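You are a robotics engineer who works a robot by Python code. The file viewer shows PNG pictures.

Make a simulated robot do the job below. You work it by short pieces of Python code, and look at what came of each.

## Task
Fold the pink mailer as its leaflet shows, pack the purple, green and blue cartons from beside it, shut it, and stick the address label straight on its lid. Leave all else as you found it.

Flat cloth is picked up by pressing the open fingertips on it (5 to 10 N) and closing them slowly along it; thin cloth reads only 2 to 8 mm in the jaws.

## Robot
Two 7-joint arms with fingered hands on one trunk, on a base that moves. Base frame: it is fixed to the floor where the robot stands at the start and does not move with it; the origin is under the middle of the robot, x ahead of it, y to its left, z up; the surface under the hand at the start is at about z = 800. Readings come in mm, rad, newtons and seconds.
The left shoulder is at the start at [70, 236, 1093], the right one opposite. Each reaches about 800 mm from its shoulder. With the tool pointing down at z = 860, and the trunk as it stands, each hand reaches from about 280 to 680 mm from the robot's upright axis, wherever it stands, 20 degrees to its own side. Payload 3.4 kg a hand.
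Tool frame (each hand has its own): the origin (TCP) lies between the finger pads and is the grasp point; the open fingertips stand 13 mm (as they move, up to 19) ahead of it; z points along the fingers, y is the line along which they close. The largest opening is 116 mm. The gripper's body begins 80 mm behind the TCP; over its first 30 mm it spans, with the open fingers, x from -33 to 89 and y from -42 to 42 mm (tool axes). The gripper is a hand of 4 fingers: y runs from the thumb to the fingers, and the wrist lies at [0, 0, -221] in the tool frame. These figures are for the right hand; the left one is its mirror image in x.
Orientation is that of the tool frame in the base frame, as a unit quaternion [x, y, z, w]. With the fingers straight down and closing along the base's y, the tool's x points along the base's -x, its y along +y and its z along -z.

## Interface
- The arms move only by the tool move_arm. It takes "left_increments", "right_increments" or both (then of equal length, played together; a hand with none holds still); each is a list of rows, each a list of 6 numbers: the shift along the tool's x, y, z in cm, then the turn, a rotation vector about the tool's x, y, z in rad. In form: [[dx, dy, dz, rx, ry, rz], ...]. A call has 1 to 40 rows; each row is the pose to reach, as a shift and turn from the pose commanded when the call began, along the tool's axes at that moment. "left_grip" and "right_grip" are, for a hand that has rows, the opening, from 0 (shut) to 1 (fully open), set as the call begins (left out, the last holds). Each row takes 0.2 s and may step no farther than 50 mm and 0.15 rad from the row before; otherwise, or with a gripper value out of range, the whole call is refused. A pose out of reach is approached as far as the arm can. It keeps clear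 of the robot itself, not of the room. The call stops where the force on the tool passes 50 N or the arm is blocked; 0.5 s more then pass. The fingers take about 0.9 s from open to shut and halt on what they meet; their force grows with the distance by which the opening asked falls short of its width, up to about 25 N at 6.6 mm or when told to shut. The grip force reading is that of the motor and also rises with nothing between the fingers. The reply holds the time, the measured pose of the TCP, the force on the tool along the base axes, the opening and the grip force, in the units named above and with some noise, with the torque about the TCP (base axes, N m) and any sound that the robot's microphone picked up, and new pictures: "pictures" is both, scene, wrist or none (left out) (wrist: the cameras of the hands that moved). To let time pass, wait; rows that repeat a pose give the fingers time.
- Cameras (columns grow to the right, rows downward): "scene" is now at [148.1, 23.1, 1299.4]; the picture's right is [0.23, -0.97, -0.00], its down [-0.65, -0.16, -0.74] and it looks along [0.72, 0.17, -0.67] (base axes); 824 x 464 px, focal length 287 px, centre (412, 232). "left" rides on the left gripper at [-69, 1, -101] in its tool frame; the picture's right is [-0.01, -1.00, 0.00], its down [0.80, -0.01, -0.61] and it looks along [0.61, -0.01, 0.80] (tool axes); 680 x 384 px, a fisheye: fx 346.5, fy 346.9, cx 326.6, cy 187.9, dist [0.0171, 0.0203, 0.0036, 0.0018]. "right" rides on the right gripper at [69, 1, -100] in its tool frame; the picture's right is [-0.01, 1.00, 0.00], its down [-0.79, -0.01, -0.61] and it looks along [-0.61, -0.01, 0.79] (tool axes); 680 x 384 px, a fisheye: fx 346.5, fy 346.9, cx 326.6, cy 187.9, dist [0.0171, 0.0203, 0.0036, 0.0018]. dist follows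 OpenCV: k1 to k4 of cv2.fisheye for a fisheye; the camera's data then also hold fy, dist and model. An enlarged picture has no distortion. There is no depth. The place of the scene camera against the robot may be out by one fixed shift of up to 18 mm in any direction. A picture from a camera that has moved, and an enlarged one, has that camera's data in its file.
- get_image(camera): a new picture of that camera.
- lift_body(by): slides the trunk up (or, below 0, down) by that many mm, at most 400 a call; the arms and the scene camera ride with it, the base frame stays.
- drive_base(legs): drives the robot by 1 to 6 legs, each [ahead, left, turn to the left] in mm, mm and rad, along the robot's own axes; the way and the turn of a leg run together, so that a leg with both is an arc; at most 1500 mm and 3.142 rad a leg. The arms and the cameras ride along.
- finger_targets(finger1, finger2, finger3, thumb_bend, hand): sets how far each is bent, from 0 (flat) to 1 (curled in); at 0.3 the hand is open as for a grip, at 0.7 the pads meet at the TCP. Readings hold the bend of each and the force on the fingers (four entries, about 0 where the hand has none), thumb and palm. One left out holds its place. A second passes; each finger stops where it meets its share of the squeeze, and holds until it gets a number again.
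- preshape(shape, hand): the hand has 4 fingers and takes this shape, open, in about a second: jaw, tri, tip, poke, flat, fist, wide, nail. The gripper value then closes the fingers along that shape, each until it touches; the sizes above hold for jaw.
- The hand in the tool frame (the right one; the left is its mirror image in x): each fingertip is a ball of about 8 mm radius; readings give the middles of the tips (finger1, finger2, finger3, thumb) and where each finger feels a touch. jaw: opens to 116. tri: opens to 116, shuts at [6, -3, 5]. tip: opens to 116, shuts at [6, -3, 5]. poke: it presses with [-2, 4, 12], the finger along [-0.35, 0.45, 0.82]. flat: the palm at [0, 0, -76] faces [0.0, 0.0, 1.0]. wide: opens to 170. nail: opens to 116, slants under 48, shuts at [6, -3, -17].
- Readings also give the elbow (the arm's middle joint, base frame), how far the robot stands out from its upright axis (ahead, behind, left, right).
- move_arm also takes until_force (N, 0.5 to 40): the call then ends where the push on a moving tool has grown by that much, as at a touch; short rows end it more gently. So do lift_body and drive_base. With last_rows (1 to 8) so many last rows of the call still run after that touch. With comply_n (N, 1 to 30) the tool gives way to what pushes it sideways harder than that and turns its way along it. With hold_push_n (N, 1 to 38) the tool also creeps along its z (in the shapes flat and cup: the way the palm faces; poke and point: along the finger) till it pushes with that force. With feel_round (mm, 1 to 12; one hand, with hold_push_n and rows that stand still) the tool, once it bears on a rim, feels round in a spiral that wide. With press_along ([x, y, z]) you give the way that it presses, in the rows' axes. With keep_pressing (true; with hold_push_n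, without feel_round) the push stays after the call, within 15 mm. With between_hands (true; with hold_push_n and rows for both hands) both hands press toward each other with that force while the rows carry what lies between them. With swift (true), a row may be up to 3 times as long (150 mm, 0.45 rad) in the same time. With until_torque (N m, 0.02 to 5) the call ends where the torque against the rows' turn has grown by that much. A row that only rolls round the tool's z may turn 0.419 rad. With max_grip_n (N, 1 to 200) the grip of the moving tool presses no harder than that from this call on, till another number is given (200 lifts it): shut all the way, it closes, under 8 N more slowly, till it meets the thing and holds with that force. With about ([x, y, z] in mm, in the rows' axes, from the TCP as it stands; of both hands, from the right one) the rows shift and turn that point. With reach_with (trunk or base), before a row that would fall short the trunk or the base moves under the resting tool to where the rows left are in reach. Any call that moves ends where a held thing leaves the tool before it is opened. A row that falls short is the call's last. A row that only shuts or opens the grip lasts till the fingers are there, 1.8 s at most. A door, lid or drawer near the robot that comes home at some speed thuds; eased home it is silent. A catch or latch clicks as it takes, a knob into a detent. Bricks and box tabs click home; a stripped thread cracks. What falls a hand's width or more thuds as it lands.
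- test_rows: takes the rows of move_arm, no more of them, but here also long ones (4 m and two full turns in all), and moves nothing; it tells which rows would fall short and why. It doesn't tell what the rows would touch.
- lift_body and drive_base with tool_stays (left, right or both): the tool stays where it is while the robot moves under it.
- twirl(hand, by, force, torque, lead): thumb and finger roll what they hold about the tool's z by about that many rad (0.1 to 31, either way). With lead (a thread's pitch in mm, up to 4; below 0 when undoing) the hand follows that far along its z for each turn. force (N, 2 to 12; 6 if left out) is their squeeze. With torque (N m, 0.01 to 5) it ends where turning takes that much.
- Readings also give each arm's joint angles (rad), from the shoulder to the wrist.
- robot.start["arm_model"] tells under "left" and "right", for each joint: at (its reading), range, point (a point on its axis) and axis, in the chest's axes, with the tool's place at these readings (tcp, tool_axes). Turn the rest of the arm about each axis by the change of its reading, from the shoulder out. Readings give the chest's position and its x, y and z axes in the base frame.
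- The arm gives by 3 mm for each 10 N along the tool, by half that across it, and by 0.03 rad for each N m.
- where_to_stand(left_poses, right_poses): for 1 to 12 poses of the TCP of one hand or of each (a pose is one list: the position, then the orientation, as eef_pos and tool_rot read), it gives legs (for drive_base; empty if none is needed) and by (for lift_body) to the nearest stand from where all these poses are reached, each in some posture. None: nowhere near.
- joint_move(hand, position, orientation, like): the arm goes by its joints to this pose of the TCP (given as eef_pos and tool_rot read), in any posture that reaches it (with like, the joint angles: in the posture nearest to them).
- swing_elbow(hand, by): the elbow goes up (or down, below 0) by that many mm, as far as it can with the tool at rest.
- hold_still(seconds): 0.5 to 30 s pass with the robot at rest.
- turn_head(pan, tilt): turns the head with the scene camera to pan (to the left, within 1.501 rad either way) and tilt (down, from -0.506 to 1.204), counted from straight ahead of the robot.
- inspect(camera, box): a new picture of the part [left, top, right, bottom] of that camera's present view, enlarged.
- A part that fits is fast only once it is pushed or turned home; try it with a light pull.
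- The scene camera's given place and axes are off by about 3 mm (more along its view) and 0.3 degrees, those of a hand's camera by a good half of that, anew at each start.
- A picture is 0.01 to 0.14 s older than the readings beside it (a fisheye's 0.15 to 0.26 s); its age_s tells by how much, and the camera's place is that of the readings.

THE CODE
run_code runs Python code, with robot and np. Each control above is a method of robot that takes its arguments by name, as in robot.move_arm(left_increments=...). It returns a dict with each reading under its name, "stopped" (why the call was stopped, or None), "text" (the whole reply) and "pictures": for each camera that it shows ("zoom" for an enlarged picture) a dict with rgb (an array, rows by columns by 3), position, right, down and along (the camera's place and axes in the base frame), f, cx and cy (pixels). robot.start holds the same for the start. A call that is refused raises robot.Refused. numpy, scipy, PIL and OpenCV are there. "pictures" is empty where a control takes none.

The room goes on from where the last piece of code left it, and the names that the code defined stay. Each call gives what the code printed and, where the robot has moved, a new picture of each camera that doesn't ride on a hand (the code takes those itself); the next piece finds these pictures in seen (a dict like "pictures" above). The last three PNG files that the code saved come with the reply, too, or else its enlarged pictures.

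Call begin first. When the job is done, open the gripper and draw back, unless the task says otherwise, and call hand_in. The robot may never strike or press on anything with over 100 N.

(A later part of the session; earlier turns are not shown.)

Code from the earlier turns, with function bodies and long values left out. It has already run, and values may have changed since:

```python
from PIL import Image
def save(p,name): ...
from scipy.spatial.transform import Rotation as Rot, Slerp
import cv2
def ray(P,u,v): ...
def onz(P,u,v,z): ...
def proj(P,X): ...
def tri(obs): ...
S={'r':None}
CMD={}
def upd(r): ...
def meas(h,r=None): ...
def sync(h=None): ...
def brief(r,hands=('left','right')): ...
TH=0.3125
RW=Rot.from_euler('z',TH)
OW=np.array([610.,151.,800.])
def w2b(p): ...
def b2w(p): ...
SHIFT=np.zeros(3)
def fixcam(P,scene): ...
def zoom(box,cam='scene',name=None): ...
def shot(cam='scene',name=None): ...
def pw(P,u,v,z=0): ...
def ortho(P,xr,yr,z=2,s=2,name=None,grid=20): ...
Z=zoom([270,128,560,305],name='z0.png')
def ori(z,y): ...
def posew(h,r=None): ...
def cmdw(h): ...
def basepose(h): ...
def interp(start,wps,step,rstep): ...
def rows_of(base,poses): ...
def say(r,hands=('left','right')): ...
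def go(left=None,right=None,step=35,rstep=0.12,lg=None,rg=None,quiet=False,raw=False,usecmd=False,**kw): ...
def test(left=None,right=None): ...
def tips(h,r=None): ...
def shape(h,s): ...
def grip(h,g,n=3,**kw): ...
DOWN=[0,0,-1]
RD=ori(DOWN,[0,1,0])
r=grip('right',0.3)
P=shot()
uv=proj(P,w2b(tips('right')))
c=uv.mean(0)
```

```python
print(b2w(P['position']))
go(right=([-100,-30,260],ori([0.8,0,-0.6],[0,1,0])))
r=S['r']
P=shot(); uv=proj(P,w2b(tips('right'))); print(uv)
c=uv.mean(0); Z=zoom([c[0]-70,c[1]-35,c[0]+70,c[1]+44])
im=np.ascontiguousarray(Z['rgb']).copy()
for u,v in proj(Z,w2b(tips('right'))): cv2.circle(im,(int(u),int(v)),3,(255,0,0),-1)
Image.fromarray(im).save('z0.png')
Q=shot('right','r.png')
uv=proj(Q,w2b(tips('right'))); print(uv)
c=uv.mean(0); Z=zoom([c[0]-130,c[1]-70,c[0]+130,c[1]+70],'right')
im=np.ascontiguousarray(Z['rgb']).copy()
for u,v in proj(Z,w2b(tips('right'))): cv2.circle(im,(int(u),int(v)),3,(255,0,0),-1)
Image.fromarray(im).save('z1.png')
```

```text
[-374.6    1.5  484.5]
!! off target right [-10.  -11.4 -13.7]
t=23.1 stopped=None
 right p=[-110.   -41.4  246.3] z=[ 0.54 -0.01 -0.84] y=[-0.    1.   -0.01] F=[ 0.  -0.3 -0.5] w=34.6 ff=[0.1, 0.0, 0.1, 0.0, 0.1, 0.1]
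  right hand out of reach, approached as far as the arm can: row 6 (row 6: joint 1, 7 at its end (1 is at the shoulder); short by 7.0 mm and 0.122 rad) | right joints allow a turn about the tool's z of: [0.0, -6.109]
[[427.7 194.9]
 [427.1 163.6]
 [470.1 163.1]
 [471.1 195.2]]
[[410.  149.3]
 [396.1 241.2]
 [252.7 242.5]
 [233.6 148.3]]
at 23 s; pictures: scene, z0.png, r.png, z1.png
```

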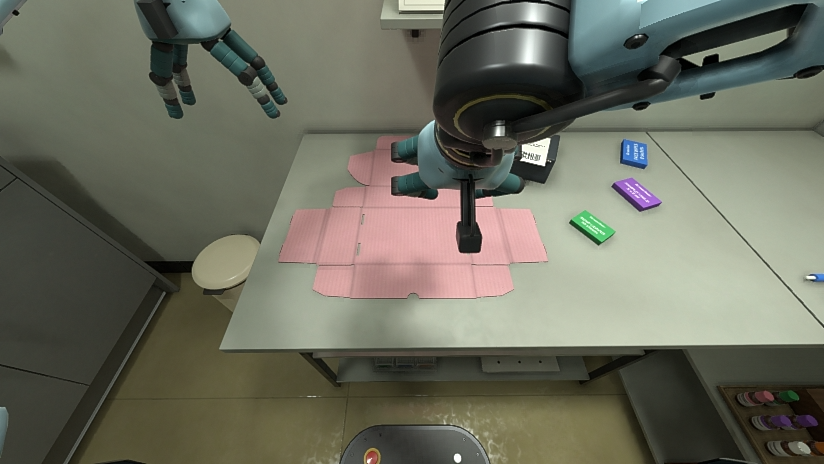

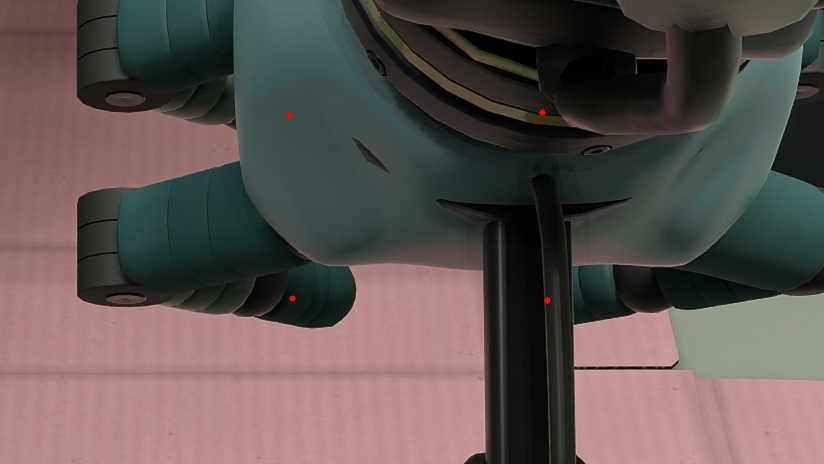

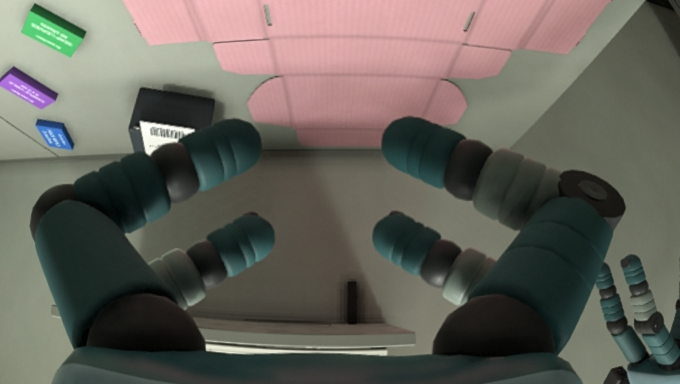

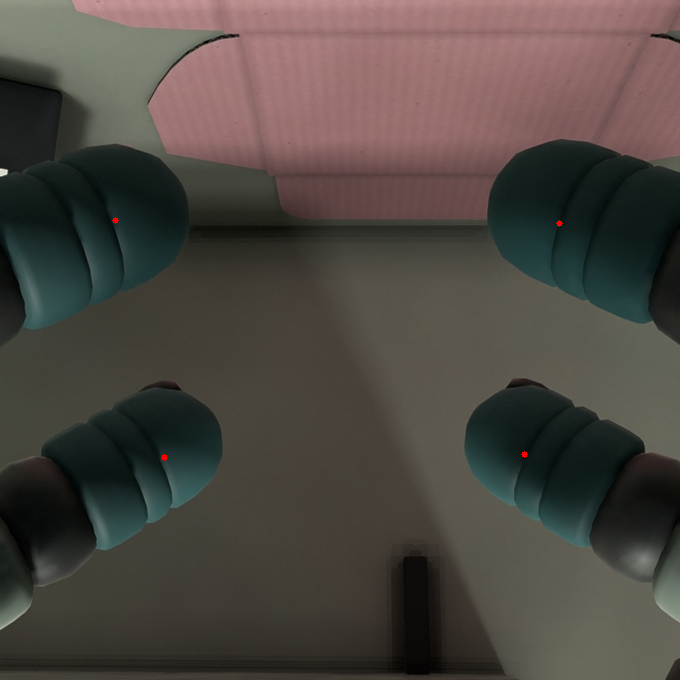

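```python
AM=robot.start['arm_model']
def fk(h,q,full=False):
    m=AM[h]; R=np.eye(3); t=np.zeros(3); pts=[]; axs=[]
    for i in range(7):
        a=np.array(m['axis'][i]); a=a/np.linalg.norm(a); p=np.array(m['point'][i])
        pts.append(R@p+t); axs.append(R@a)
        Ri=Rot.from_rotvec(a*(q[i]-m['at'][i])).as_matrix()
        t=R@(p-Ri@p)+t; R=R@Ri
    P=R@np.array(m['tcp'])+t; T=R@np.array(m['tool_axes']).T
    return (P,T,np.array(pts),np.array(axs)) if full else (P,T)
def chest(r=None):
    r=r or S['r']; return np.array(r['chest position']),np.array(r['chest axes']).T
r=S['r']; cp,cR=chest()
for h in('left','right'):
    p,T=fk(h,r[h+'_joint angles']); print(cp+cR@p,r[h+'_eef_pos'],(Rot.from_matrix(cR@T).inv()*Rot.from_quat(r[h+'_tool_rot'])).magnitude())
def ik(h,pW,RWt,q0,dz=0,dxy=(0,0),iters=80):
    cp,cR=chest(); cp=cp+np.array([0,0,dz])+RW.apply([dxy[0],dxy[1],0])
    pt=cR.T@(w2b(pW)-cp); Tt=cR.T@(RW*RWt).as_matrix()
    rg=np.array(AM[h]['range']); q=np.array(q0,float)
    for it in range(iters):
        P,T,pts,axs=fk(h,q,True)
        e=np.r_[(pt-P)/300,Rot.from_matrix(Tt@T.T).as_rotvec()]
        if np.linalg.norm(e)<1e-3: break
        J=np.vstack([np.cross(axs,P-pts).T/300,axs.T])
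        w=np.ones(7)
        for _ in range(3):
            Jw=J*w; dq=w*(Jw.T@np.linalg.solve(Jw@Jw.T+1e-3*np.eye(6),e))
            bad=((q>=rg[:,1]-1e-6)&(dq>0))|((q<=rg[:,0]+1e-6)&(dq<0))
            if not bad.any(): break
            w[bad]=0
        s=np.abs(dq).max(); dq*=min(1,0.25/max(s,1e-9))
        q=np.clip(q+dq,rg[:,0],rg[:,1])
    return q,np.linalg.norm(e)
print(np.array2string(np.array(r['right_joint angles']),precision=2))
go(right=([-100,-60,200],RD)); print(S['r']['right_joint angles'], S['r']['chest position'],b2w(S['r']['chest position']))
```

```text
[ 534.3  405.4 1087.1] [538.3, 406.9, 1085.3] 0.004516527763028548
[ 513.5   77.8 1047.5] [518.1, 77.8, 1046.3] 0.005643739196223082
[ 2.96  0.24 -2.24  2.18 -1.    0.88  3.02]
t=24.7 stopped=None
 right p=[-100.9  -59.6  199.2] z=[ 0.  0. -1.] y=[-0.  1.  0.] F=[ 0.2  1.1 -1.6] w=34.6 ff=[0.0, 0.0, 0.0, 0.0, 0.0, 0.0]
  right joints allow a turn about the tool's z of: [0.698, -5.934]
[2.478, 0.358, -2.18, 1.808, -0.766, 1.265, 2.621] [121.8, -4.2, 1093.0] [-512.3    2.4  293. ]
at 25 s; pictures: scene
```

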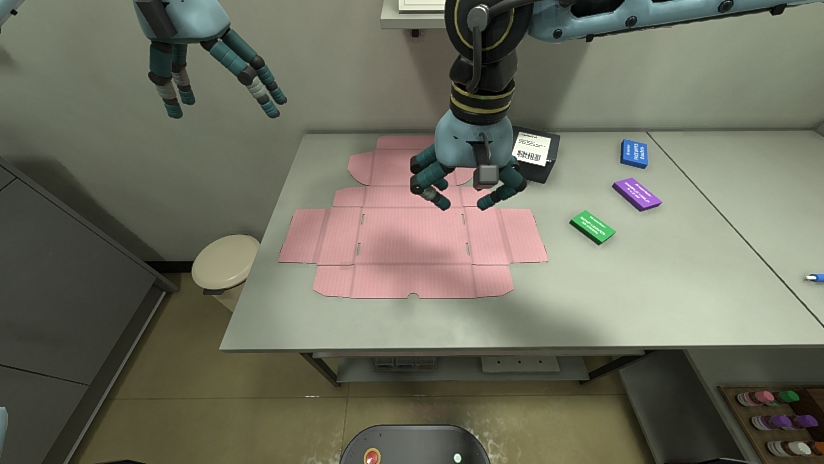

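```python
def touch(h,d,dist,f=3,step=2.0,**kw):
    p,R=posew(h); d=np.array(d,float); d/=np.linalg.norm(d)
    return go(**{h:(p+d*dist,R)},step=step,until_force=f,**kw)
go(right=([-150,-230,100],RD),quiet=True)
shape('right','jaw'); grip('right',0.3)
go(right=([-150,-230,35],RD))
r=touch('right',DOWN,45,f=3,step=1.5)
print(tips('right'))
p=posew('right')[0]
go(right=(p+[0,0,30],RD),quiet=True)
shape('right','nail'); grip('right',0.3)
go(right=(p+[0,0,-5],RD),quiet=True)
r=touch('right',DOWN,30,f=3,step=1.0)
print(tips('right'),r['right_fingertips']); print(r['text'])
p=posew('right')[0]
Q=shot('right','r.png')
```

```text
t=30.5 stopped=None
 right p=[-149.7 -230.2   33.4] z=[-0. -0. -1.] y=[-0.  1. -0.] F=[-0.8  1.1  0.3] w=34.9 ff=[0.0, 0.0, 0.0, 0.1, 0.0, 0.0]
  right joints allow a turn about the tool's z of: [0.349, -5.585]
t=34.3 stopped=stopped in row 16 (right hand): the force on the tool changed by as much as was asked; the commanded pose now lies on the row's line, as far along as the tool got
 right p=[-148.9 -231.    14.3] z=[-0. -0. -1.] y=[-0.  1. -0.] F=[0.5 0.3 2.1] w=34.9 ff=[0.5, 1.2, 0.0, 0.0, 0.0, 0.1]
  right_touch: [[15.8, 27.1, 13.9], [-20.6, 26.5, 13.7], -, -] | right joints allow a turn about the tool's z of: [0.349, -5.585] | stopped in row 16 (right hand): the force on the tool changed by as much as was asked; the commanded pose now lies on the row's line, as far along as the tool got
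[[-168.  -206.3   10. ]
 [-129.1 -206.6    8.6]
 [-130.  -255.7   10.4]
 [-168.2 -256.6    9.8]]
t=43.4 stopped=stopped in row 20 (right hand): the force on the tool changed by as much as was asked; the commanded pose now lies on the row's line, as far along as the tool got
 right p=[-147.5 -229.2   -8.4] z=[ 0.  0. -1.] y=[-0.  1.  0.] F=[0.4 0.2 1.6] w=33.9 ff=[0.1, 0.8, 0.2, 0.1, 0.3, 0.0]
  right_touch: [-, [-16.5, 23.6, -7.6], -, [20.9, -24.6, -7.8]] | right joints allow a turn about the tool's z of: [0.349, -5.585] | stopped in row 20 (right hand): the force on the tool changed by as much as was asked; the commanded pose now lies on the row's line, as far along as the tool got
[[-166.5 -204.5    8.7]
 [-128.  -204.5    8.7]
 [-128.  -253.5    8.4]
 [-166.8 -254.1    8.6]] [[18.9, 24.8, -17.1], [-19.6, 24.8, -17.0], [-19.6, -24.2, -16.8], [19.2, -24.8, -17.1]]
time: 43.4
left_eef_pos: [538.1, 405.2, 1085.4]
left_tool_rot: [-0.157, 0.988, 0.0, -0.001]
left_wrist_force: [0.2, -0.8, -0.1]
left_torque: [-0.01, -0.01, -0.02]
left_grip_width: 115.9
left_finger_force: 0.0
left_shape: jaw
left_bend: [0.3, 0.3, 0.3, 0.3]
left_finger forces: [0.0, 0.0, 0.1, 0.1, 0.1, 0.1]
left_fingertips: [[-18.7, 66.2, 4.3], [18.7, 65.9, 3.9], [19.1, -66.1, 4.6], [-18.6, -66.3, 5.4]]
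left_joint angles: [1.915, 0.712, -1.417, 1.257, -1.426, 2.007, -0.972]
left_elbow: [266.7, 453.5, 1174.3]
right_eef_pos: [540.1, -112.5, 791.6]
right_tool_rot: [-0.156, 0.988, 0.002, 0.001]
right_wrist_force: [0.3, 0.3, 1.6]
right_torque: [0.01, 0.0, 0.03]
right_grip_width: 33.9
right_finger_force: 0.1
right_shape: nail
right_bend: [0.62, 0.61, 0.62, 0.48]
right_finger forces: [0.1, 0.8, 0.2, 0.1, 0.3, 0.0]
right_fingertips: [[18.9, 24.8, -17.1], [-19.6, 24.8, -17.0], [-19.6, -24.2, -16.8], [19.2, -24.8, -17.1]]
right_touch: [-, [-16.5, 23.6, -7.6], -, [20.9, -24.6, -7.8]]
right_joint angles: [1.84, 1.129, -2.15, 2.236, -1.695, 1.232, 2.665]
right_elbow: [464.2, -392.5, 1121.0]
right joints allow a turn about the tool's z of: [0.349, -5.585]
trunk travel left (down, up): [-603.0, 337.0]
robot x, y, heading: [115.0, -10.5, 0.311]
stands out: [621.0, 263.0, 461.0, 544.0]
chest position: [123.0, -5.7, 1096.5]
chest axes: [[0.951, 0.3091, -0.0026], [-0.3091, 0.951, 0.0], [0.0025, 0.0008, 1.0]]
head pan, tilt: [0.0, 0.899]
stopped in row 20 (right hand): the force on the tool changed by as much as was asked; the commanded pose now lies on the row's line, as far along as the tool got
at 43 s; pictures: scene, r.png
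```

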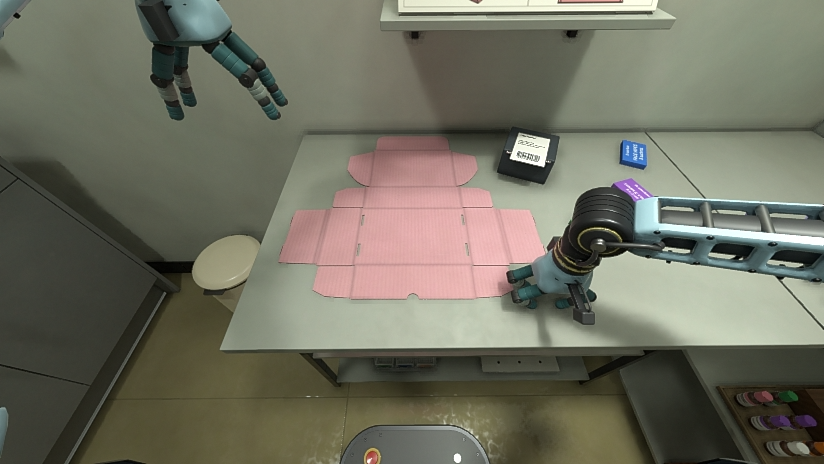

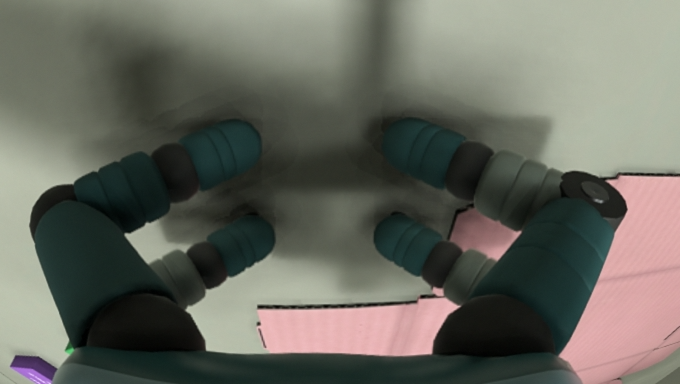

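```python
Q0=Q
Zq=zoom([230,270,450,384],'right','z0.png')
go(right=([-148,-230,60],RD),quiet=True)
shape('right','jaw'); grip('right',1.0)
go(right=([-150,0,170],RD))
upd(robot.hold_still(seconds=0.6))
Q=shot('right','r.png'); Q1=Q
ortho(Q,(-170,200),(-290,290),z=3,s=1.8,name='o.png');
```

```text
t=48.2 stopped=None
 right p=[-146.3    0.5  170.4] z=[ 0. -0. -1.] y=[-0.  1. -0.] F=[-0.1 -0.7  0.3] w=116.0 ff=[0.1, 0.1, 0.0, 0.0, 0.0, 0.0]
  right joints allow a turn about the tool's z of: [0.873, -6.109]
at 49 s; pictures: scene, z0.png, r.png, o.png
```

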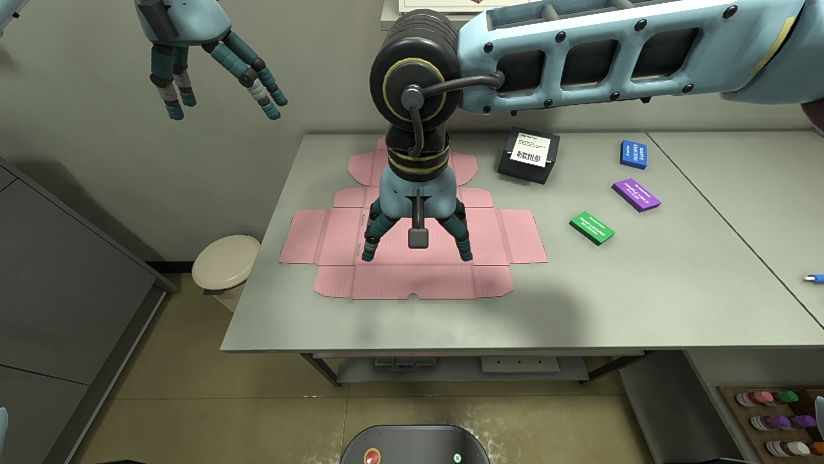

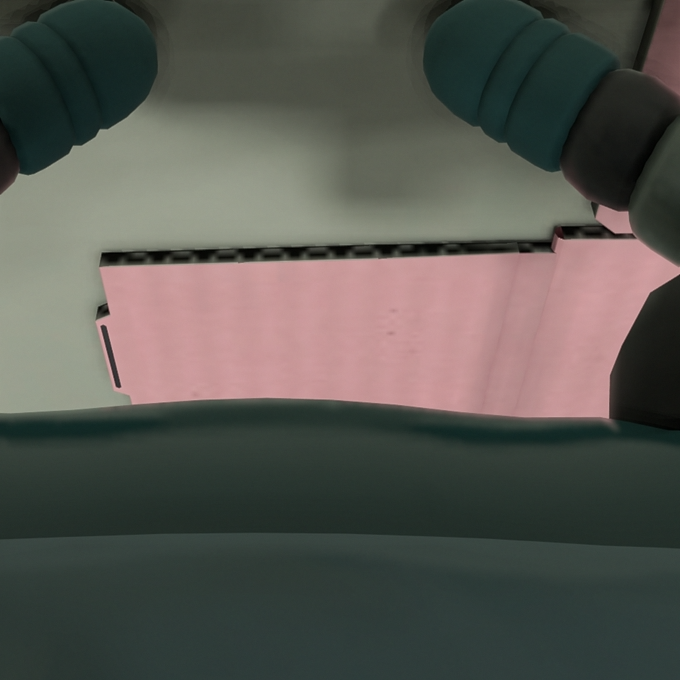

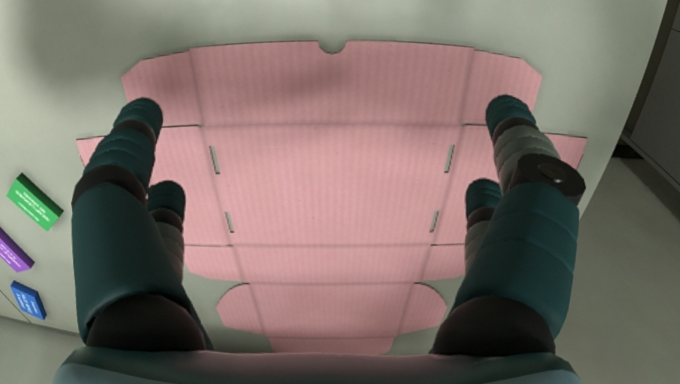

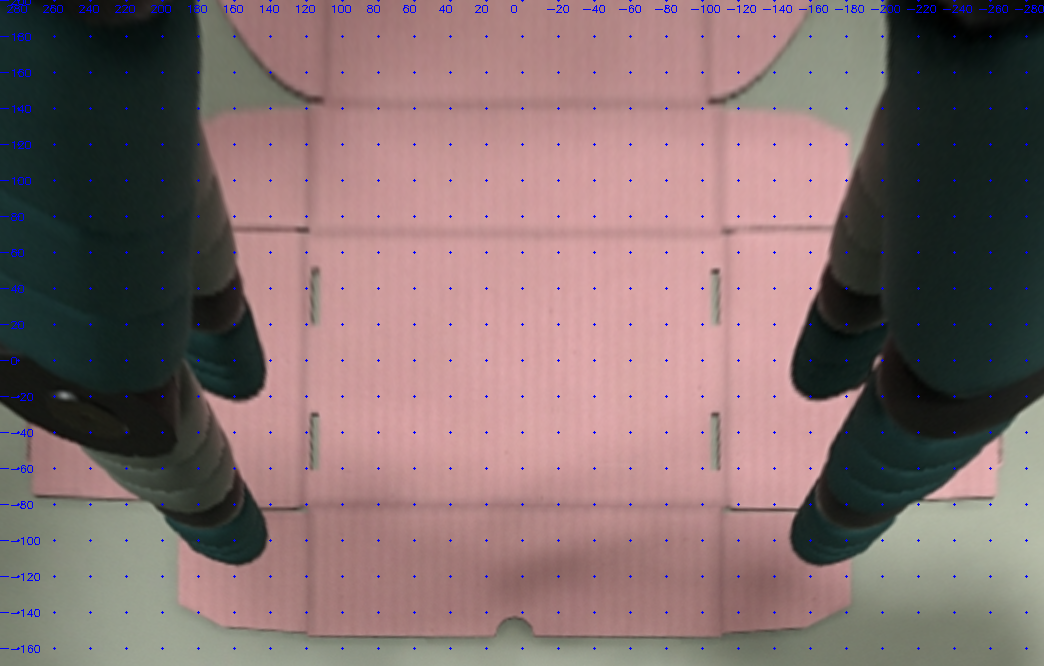

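```python
say(S['r'])
RO=ori(DOWN,[-1,0,0])   # both hands: fingers 1,2 on the robot's side, camera outward
go(right=([-120,-200,170],RO),left=([-30,200,170],RO))
upd(robot.hold_still(seconds=0.6)); say(S['r'])
print(S['r']['left_joint angles'],S['r']['right_joint angles'])
Q2=shot('left','l.png'); ortho(Q2,(-170,200),(-290,290),z=3,s=1.8,name='o.png');
Q3=shot('right'); ortho(Q3,(-170,200),(-290,290),z=3,s=1.8,name='o2.png');
```

```text
t=48.8 stopped=None
 left p=[ 10.2 265.3 285.5] z=[-0. -0. -1.] y=[-0.  1. -0.] F=[-0.   0.3  0.2] w=115.9 ff=[0.0, 0.1, 0.0, 0.0, 0.0, 0.1]
 right p=[-146.4    0.3  170.2] z=[ 0. -0. -1.] y=[-0.  1. -0.] F=[-0.5 -0.8  0.3] w=116.0 ff=[0.0, 0.0, 0.1, 0.0, 0.1, 0.0]
  left_mean force: [-0.18, 0.32, 0.03] | right_mean force: [0.18, 0.0, -0.15]
t=52.7 stopped=None
 left p=[-32.6 199.3 171.2] z=[ 0.  0. -1.] y=[-1. -0. -0.] F=[-1.3 -0.7  0.2] w=115.9 ff=[0.0, 0.1, 0.0, 0.0, 0.0, 0.1]
 right p=[-121.  -199.9  170.2] z=[-0.  0. -1.] y=[-1.  0.  0.] F=[ 0.2 -0.4 -0.2] w=116.0 ff=[0.0, 0.1, 0.0, 0.0, 0.0, 0.1]
  left joints allow a turn about the tool's z of: [3.84, -2.094] | right joints allow a turn about the tool's z of: [1.92, -4.014]
t=53.3 stopped=None
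 left p=[-32.6 199.2 171.3] z=[ 0.  0. -1.] y=[-1. -0. -0.] F=[-0.3 -0.7  0.3] w=115.9 ff=[0.0, 0.1, 0.1, 0.0, 0.1, 0.1]
 right p=[-120.9 -200.   170. ] z=[-0.  0. -1.] y=[-1.  0.  0.] F=[-0.1  0.7 -0.6] w=116.0 ff=[0.0, 0.0, 0.0, 0.0, 0.0, 0.0]
  left_mean force: [0.03, -0.22, -0.04] | right_mean force: [-0.06, 0.09, 0.1]
[1.974, 0.799, -1.785, 1.702, -1.29, 1.614, 0.878] [2.018, 1.019, -1.742, 2.103, -1.264, 1.634, 1.08]
at 53 s; pictures: scene, l.png, o.png, o2.png
```

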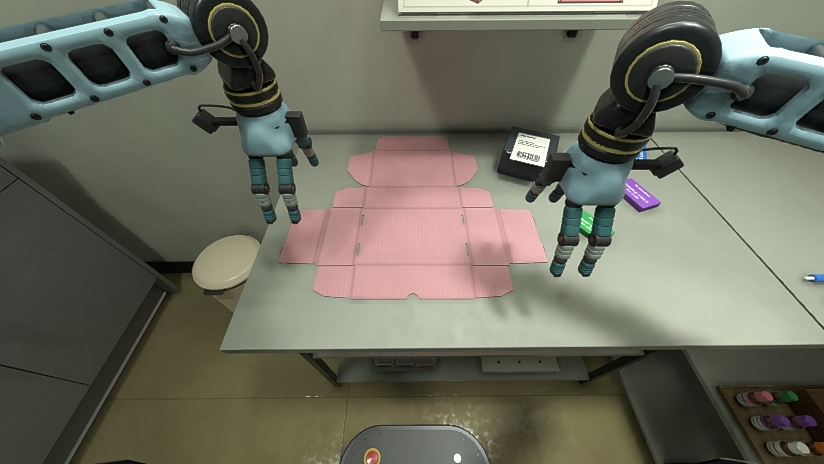

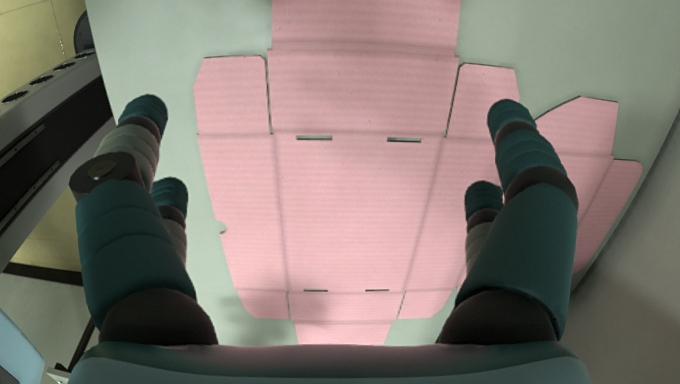

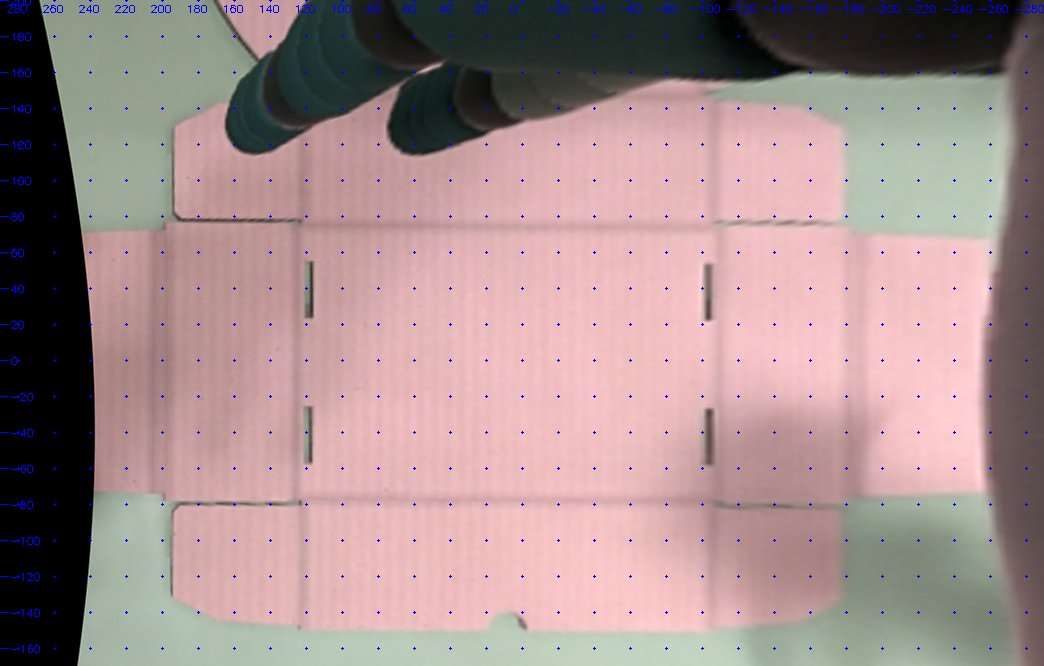

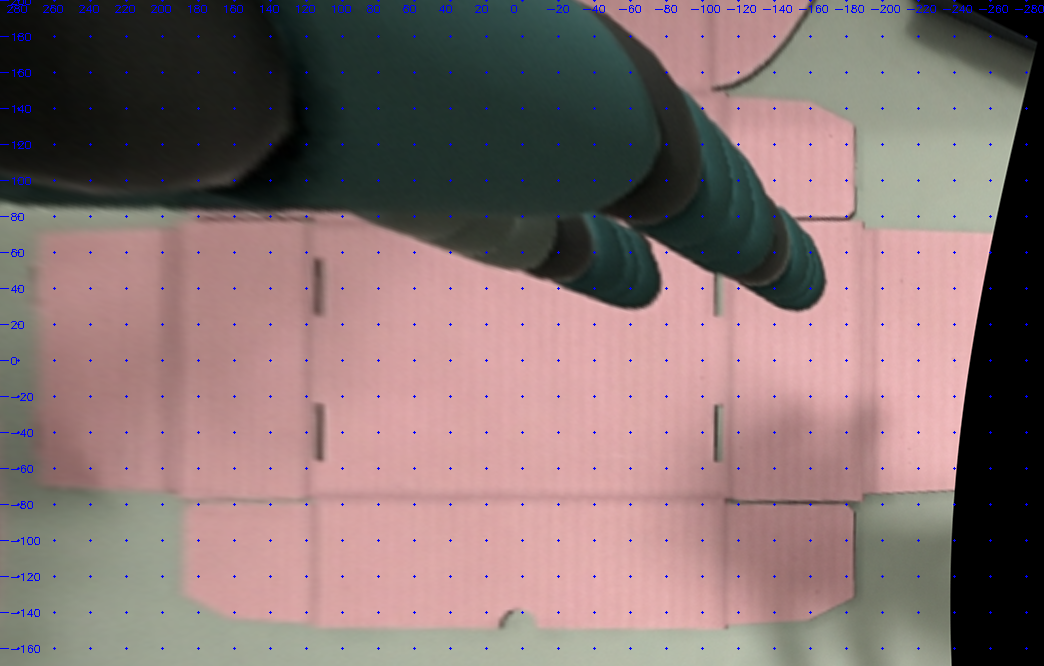

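```python
SHIFT=RW.apply([-3.5,5,0]); OW=w2b([-1.5,4.8,0])
def ft(h,f1=None,f2=None,f3=None,th=None,show=True):
    a={k:float(v) for k,v in dict(finger1=f1,finger2=f2,finger3=f3,thumb_bend=th).items() if v is not None}
    r=upd(robot.finger_targets(hand=h,**a))
    if show: print(a,r[h+'_fingertips'],r[h+'_bend'],r[h+'_shape'])
    return r
shape('right','nail'); r=grip('right',0.3); print(r['right_fingertips'],r['right_bend'])
ft('right',f3=0.0,th=0.0)
shot('right','r.png')
ft('right',f3=0.15,th=0.15)
ft('right',f3=0.5,th=0.5)
ft('right',f3=0.0,th=0.0)
ft('right',f1=0.7,f2=0.7)
ft('right',f1=0.85,f2=0.85)
ft('right',f1=1,f2=1)
shot('right','r2.png');
```

```text
[[18.6, 24.6, -18.0], [-19.0, 25.5, -17.8], [-18.4, -25.4, -16.9], [18.9, -24.2, -15.8]] [0.61, 0.62, 0.61, 0.48]
{'finger3': 0.0, 'thumb_bend': 0.0} [[18.6, 24.6, -18.0], [-19.0, 25.5, -17.8], [-18.9, -37.2, -6.2], [18.5, -57.0, -0.1]] [0.61, 0.62, 0.51, 0.48] fingers
{'finger3': 0.15, 'thumb_bend': 0.15} [[18.6, 24.6, -18.0], [-19.0, 25.5, -17.8], [-18.8, -47.1, 2.8], [18.9, -80.3, -2.0]] [0.61, 0.62, 0.43, 0.12] fingers
{'finger3': 0.5, 'thumb_bend': 0.5} [[18.6, 24.6, -18.0], [-19.0, 25.5, -17.8], [-19.1, -37.8, 4.9], [18.9, -39.6, 5.7]] [0.61, 0.62, 0.5, 0.46] fingers
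{'finger3': 0.0, 'thumb_bend': 0.0} [[18.6, 24.6, -18.0], [-19.0, 25.5, -17.8], [-19.4, -73.1, -0.9], [19.5, -91.7, -10.6]] [0.61, 0.62, 0.23, 0.04] fingers
{'finger1': 0.7, 'finger2': 0.7} [[19.6, 8.0, -7.1], [-19.0, 7.3, -6.9], [-18.7, -91.1, -9.9], [19.1, -91.7, -11.8]] [0.73, 0.73, 0.01, 0.02] fingers
{'finger1': 0.85, 'finger2': 0.85} [[18.9, -12.3, -14.6], [-18.6, -12.2, -15.0], [-18.8, -92.7, -11.8], [19.1, -91.7, -11.8]] [0.84, 0.84, 0.0, 0.02] fingers
{'finger1': 1.0, 'finger2': 1.0} [[18.6, -22.1, -36.9], [-19.4, -22.3, -36.6], [-18.8, -92.7, -11.8], [19.1, -91.7, -11.8]] [0.97, 0.97, 0.0, 0.02] fingers
at 65 s; pictures: scene, r.png, r2.png
```

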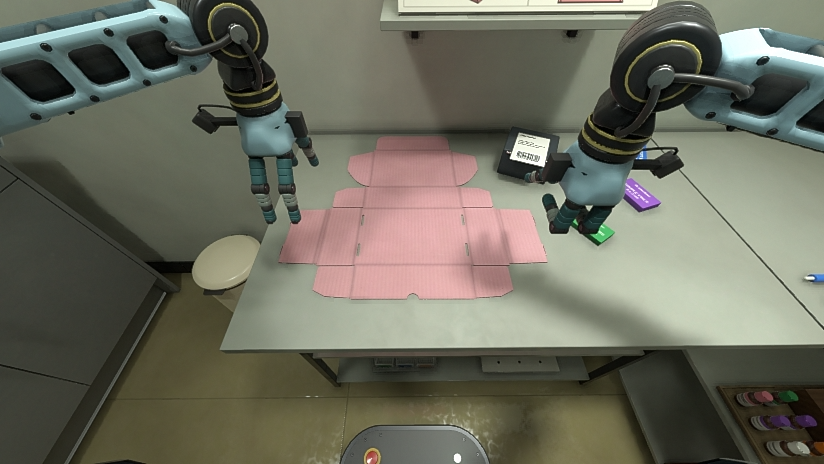

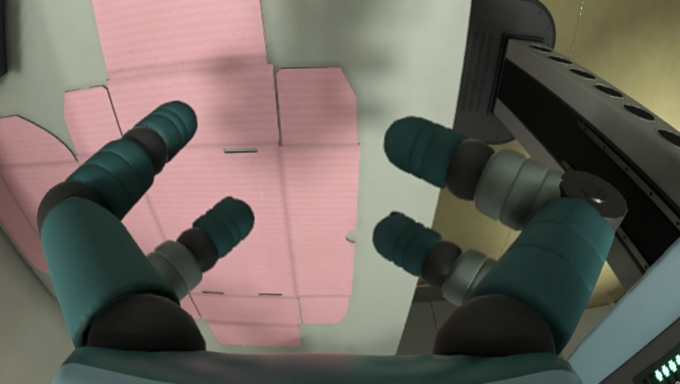

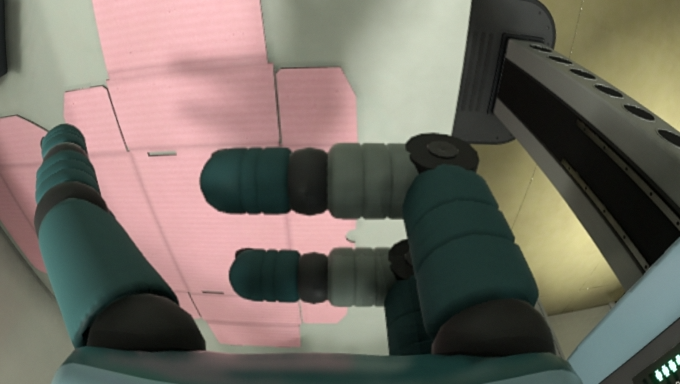

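```python
def at(pos,R,loc): return (np.array(pos,float)-R.apply(np.array(loc,float)),R)
def press(h,f,n=5):
    r=upd(robot.move_arm(**{h+'_increments':[[0]*6]*n},hold_push_n=f,keep_pressing=True)); sync(h); say(r,[h]); return r
def tilt(R,axis,deg): return Rot.from_rotvec(np.array(axis,float)/np.linalg.norm(axis)*np.radians(deg))*R
shape('right','nail'); r=grip('right',0.3,n=6); print(r['right_fingertips'])
r=grip('left',0.4,n=4); print(r['left_fingertips'])
NAIL=np.array([0,24.7,-17.2])
Rn=tilt(RO,[0,1,0],-12); print(Rn.as_matrix()[:,2])
go(left=([15,75,60],RO),right=at([-163,-50,60],Rn,NAIL))
go(left=([15,75,24],RO),right=at([-163,-50,18],Rn,NAIL),step=15)
touch('left',DOWN,15,f=3,step=1.5)
press('left',10)
touch('right',DOWN,15,f=2,step=1.0)
print(tips('right'))
shot('right','r.png');
```

```text
[[19.1, 25.4, -17.2], [-19.0, 24.5, -17.0], [-19.2, -25.2, -16.7], [19.0, -24.3, -17.0]]
[[-19.1, 31.7, 4.7], [19.2, 30.9, 5.7], [19.4, -32.1, 4.8], [-19.0, -30.8, 4.8]]
[ 0.2  0.  -1. ]
t=73.0 stopped=None
 left p=[13.8 76.8 58. ] z=[ 0. -0. -1.] y=[-1. -0.  0.] F=[ 0.1 -0.   0. ] w=45.9 ff=[0.0, 0.0, 0.0, 0.1, 0.0, 0.1]
 right p=[-135.8  -50.1   46. ] z=[ 0.21  0.   -0.98] y=[-0.98 -0.   -0.21] F=[ 0.6 -0.4  0. ] w=34.1 ff=[0.1, 0.0, 0.1, 0.0, 0.0, 0.1]
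  left joints allow a turn about the tool's z of: [3.84, -2.094] | right joints allow a turn about the tool's z of: [1.396, -4.712]
t=74.2 stopped=None
 left p=[15.6 73.6 25.8] z=[ 0. -0. -1.] y=[-1. -0.  0.] F=[ 0.   0.  -0.1] w=45.9 ff=[0.0, 0.0, 0.0, 0.1, 0.0, 0.1]
 right p=[-135.5  -50.2    8. ] z=[ 0.2   0.   -0.98] y=[-0.98  0.   -0.2 ] F=[ 0.3 -0.2  0. ] w=34.1 ff=[0.0, 0.0, 0.0, 0.0, 0.0, 0.0]
  left joints allow a turn about the tool's z of: [3.84, -2.094] | right joints allow a turn about the tool's z of: [1.396, -4.712]
t=76.4 stopped=stopped in row 9 (left hand): the force on the tool changed by as much as was asked; the commanded pose now lies on the row's line, as far along as the tool got
 left p=[17.8 72.5 17.8] z=[ 0. -0. -1.] y=[-1. -0.  0.] F=[ 0.5 -0.2 -0.4] w=46.1 ff=[0.0, 0.0, 0.1, 0.0, 0.1, 0.1]
  left joints allow a turn about the tool's z of: [3.84, -2.094] | stopped in row 9 (left hand): the force on the tool changed by as much as was asked; the commanded pose now lies on the row's line, as far along as the tool got
t=77.9 stopped=None
 left p=[17.9 72.5 17.3] z=[ 0.  0. -1.] y=[-1. -0. -0.] F=[-0.6  1.5 11. ] w=46.4 ff=[2.8, 2.5, 2.9, 0.1, 2.3, 0.1]
  left_mean force: [-0.59, 0.96, 9.31] | left_still pressing with: 10 | left_touch: [[-19.0, 34.6, 12.8], [18.4, 34.4, 13.5], [18.0, -33.5, 14.0], [-18.6, -34.2, 13.3]] | right_mean force: [-0.21, -0.02, 0.0] | left joints allow a turn about the tool's z of: [3.84, -2.094]
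t=81.1 stopped=stopped in row 13 (right hand): the force on the tool changed by as much as was asked; the commanded pose now lies on the row's line, as far along as the tool got
 right p=[-135.3  -50.    -2.5] z=[ 0.2   0.   -0.98] y=[-0.98  0.   -0.2 ] F=[0.6 0.5 1.6] w=34.3 ff=[1.1, 0.9, 0.0, 0.0, 0.0, 0.1]
  left_still pressing with: 10 | left_touch: [[-17.8, 34.6, 14.2], [18.7, 34.1, 13.9], [19.1, -33.7, 13.0], [-17.7, -33.9, 14.6]] | right_touch: [[18.0, 23.3, -7.8], [-18.6, 24.7, -7.5], -, -] | right joints allow a turn about the tool's z of: [1.396, -4.712] | stopped in row 13 (right hand): the force on the tool changed by as much as was asked; the commanded pose now lies on the row's line, as far along as the tool got
[[-163.7  -69.1    9.1]
 [-162.8  -31.     9.2]
 [-114.   -30.9   19. ]
 [-115.   -69.1   19.1]]
at 81 s; pictures: scene, r.png
```

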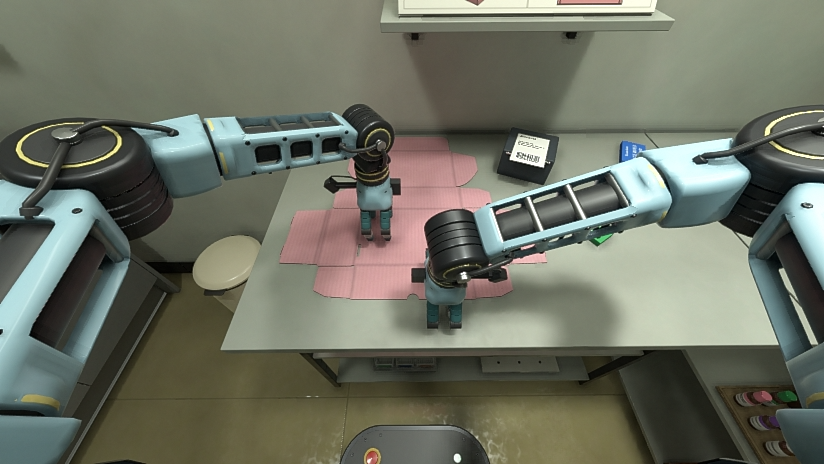

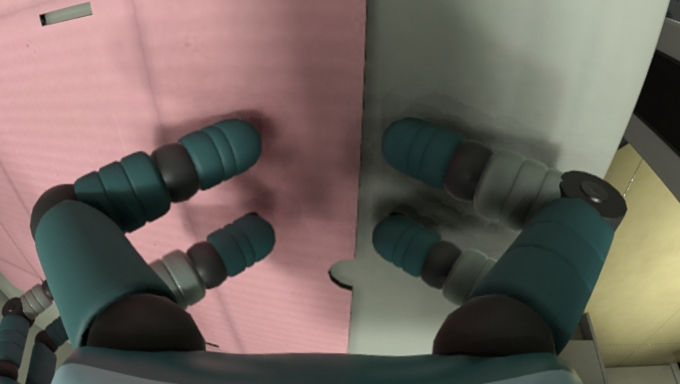

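```python
def basepose(h):
    r=S['r']; pc,Rc=CMD[h]; pm,Rm=meas(h)
    if np.linalg.norm(r[h+'_wrist_force'])<2.5:
        k=0.3
        return pc+k*(pm-pc),Rc*Rot.from_rotvec(k*(Rc.inv()*Rm).as_rotvec())
    return pc,Rc
def rel(h,d,R=None,**kw):
    p,R0=cmdw(h); return go(**{h:(p+np.array(d,float),R or R0)},usecmd=True,**kw)
rel('right',[0,0,-0.5],quiet=True)
for i in range(4):
    r=rel('right',[4,0,0],step=1.5,until_force=8)
    print(tips('right')[:2].mean(0))
    if r['stopped']: break
shot('right','r.png'); zoom([300,100,440,260],'right','z0.png');
```

```text
t=82.6 stopped=None
 right p=[-132.2  -48.5   -2.2] z=[ 0.2   0.   -0.98] y=[-0.98  0.   -0.2 ] F=[-1.   0.7  3.3] w=34.9 ff=[1.9, 2.0, 0.0, 0.0, 0.1, 0.0]
  left_still pressing with: 10 | left_touch: [[-18.9, 34.0, 12.7], [18.7, 34.8, 12.6], [19.3, -34.6, 13.5], [-18.1, -34.4, 12.6]] | right_touch: [[18.0, 24.6, -7.2], [-19.4, 22.8, -7.1], -, -] | right joints allow a turn about the tool's z of: [1.396, -4.712]
[-160.1  -48.5    9.5]
t=84.4 stopped=None
 right p=[-128.1  -49.8   -3.2] z=[ 0.2   0.   -0.98] y=[-0.98  0.   -0.2 ] F=[-0.2  0.1  1.5] w=34.0 ff=[0.0, 1.7, 0.0, 0.1, 0.0, 0.0]
  left_still pressing with: 10 | left_touch: [[-20.1, 33.1, 14.2], [17.4, 33.9, 13.9], [18.0, -33.8, 13.0], -] | right_touch: [-, [-19.2, 23.6, -9.1], -, -] | right joints allow a turn about the tool's z of: [1.396, -4.712]
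[-156.   -49.9    8.5]
t=85.6 stopped=None
 right p=[-125.3  -48.9   -2. ] z=[ 0.2  -0.   -0.98] y=[-0.98  0.   -0.2 ] F=[-4.2  1.   2.5] w=34.6 ff=[2.3, 2.7, 0.0, 0.0, 0.1, 0.0]
  left_still pressing with: 10 | left_touch: [[-17.2, 34.2, 12.9], [19.3, 33.6, 13.3], -, [-18.4, -34.5, 14.3]] | right_touch: [[19.3, 22.5, -9.9], [-18.3, 23.1, -8.8], -, -] | right joints allow a turn about the tool's z of: [1.396, -4.712]
[-153.2  -48.8    9.7]
t=86.7 stopped=None
 right p=[-121.   -49.9   -2.3] z=[ 0.2   0.   -0.98] y=[-0.98  0.   -0.2 ] F=[-6.8 -3.6  6.6] w=34.6 ff=[3.9, 6.0, 0.0, 0.0, 0.0, 0.0]
  left_still pressing with: 10 | left_touch: [-, [18.9, 33.4, 14.5], -, [-17.3, -35.1, 13.5]] | right_touch: [[19.9, 23.1, -8.6], [-19.2, 24.7, -9.0], -, -] | right joints allow a turn about the tool's z of: [1.396, -4.712]
[-148.9  -50.     9.4]
at 87 s; pictures: scene, r.png, z0.png
```

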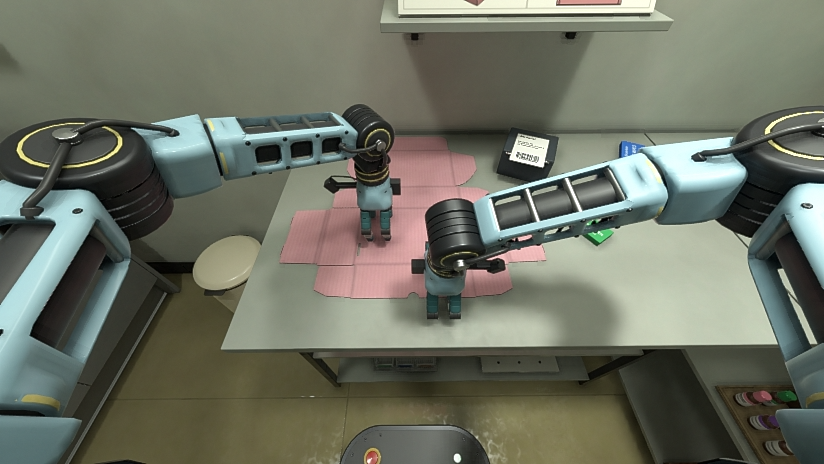

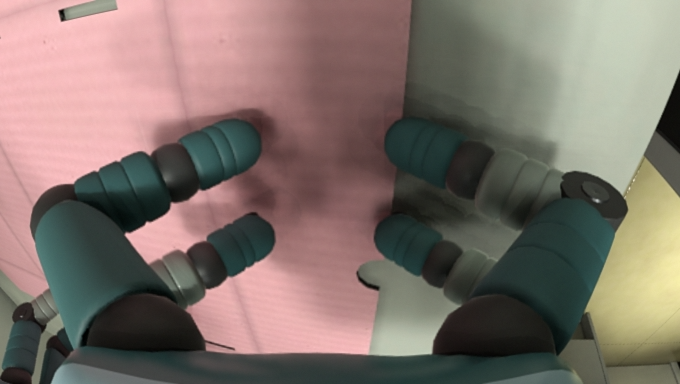

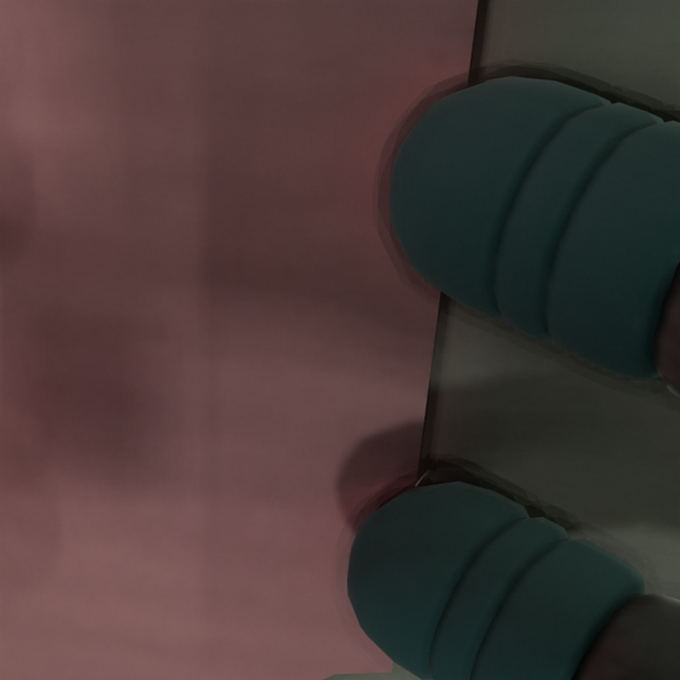

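```python
for i in range(3):
    r=rel('right',[0.5,0,3],step=1.0)
    print(tips('right')[:2].mean(0))
shot('right','r.png'); zoom([300,100,440,260],'right','z0.png'); zoom([290,220,540,330],name='z1.png');
```

```text
t=88.0 stopped=None
 right p=[-120.6  -50.5    0.6] z=[ 0.2   0.   -0.98] y=[-0.98  0.   -0.2 ] F=[-2.6  0.  -0.4] w=35.6 ff=[1.1, 2.1, 0.0, 0.1, 0.0, 0.1]
  left_still pressing with: 10 | left_touch: [[-18.5, 34.8, 13.2], [16.0, 35.3, 13.5], [18.5, -34.6, 14.1], -] | right_touch: [[13.9, 23.9, -7.9], [-22.5, 25.4, -7.2], -, -] | right joints allow a turn about the tool's z of: [1.396, -4.712]
[-149.4  -49.8   11.3]
t=89.4 stopped=None
 right p=[-119.9  -50.9    1.7] z=[ 0.2   0.   -0.98] y=[-0.98  0.   -0.2 ] F=[-2.4 -0.5 -1.2] w=34.1 ff=[0.8, 2.3, 0.0, 0.0, 0.0, 0.0]
  left_still pressing with: 10 | left_touch: [[-19.6, 33.3, 13.2], [17.2, 34.3, 13.6], [16.9, -35.5, 13.9], -] | right_touch: [[14.4, 22.5, -8.3], [-23.0, 24.2, -7.6], -, -] | right joints allow a turn about the tool's z of: [1.396, -4.712]
[-148.   -51.3   13.4]
t=90.4 stopped=None
 right p=[-117.8  -49.9    4.7] z=[ 0.21  0.   -0.98] y=[-0.98  0.   -0.21] F=[-0.7  0.3  0.4] w=34.0 ff=[0.1, 0.0, 0.0, 0.1, 0.0, 0.1]
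  left_still pressing with: 10 | left_touch: [[-19.0, 33.3, 14.2], [18.1, 34.2, 13.5], [17.3, -34.5, 13.5], [-21.7, -33.3, 14.9]] | right joints allow a turn about the tool's z of: [1.396, -4.712]
[-145.   -49.7   16.2]
at 90 s; pictures: scene, r.png, z0.png, z1.png
```

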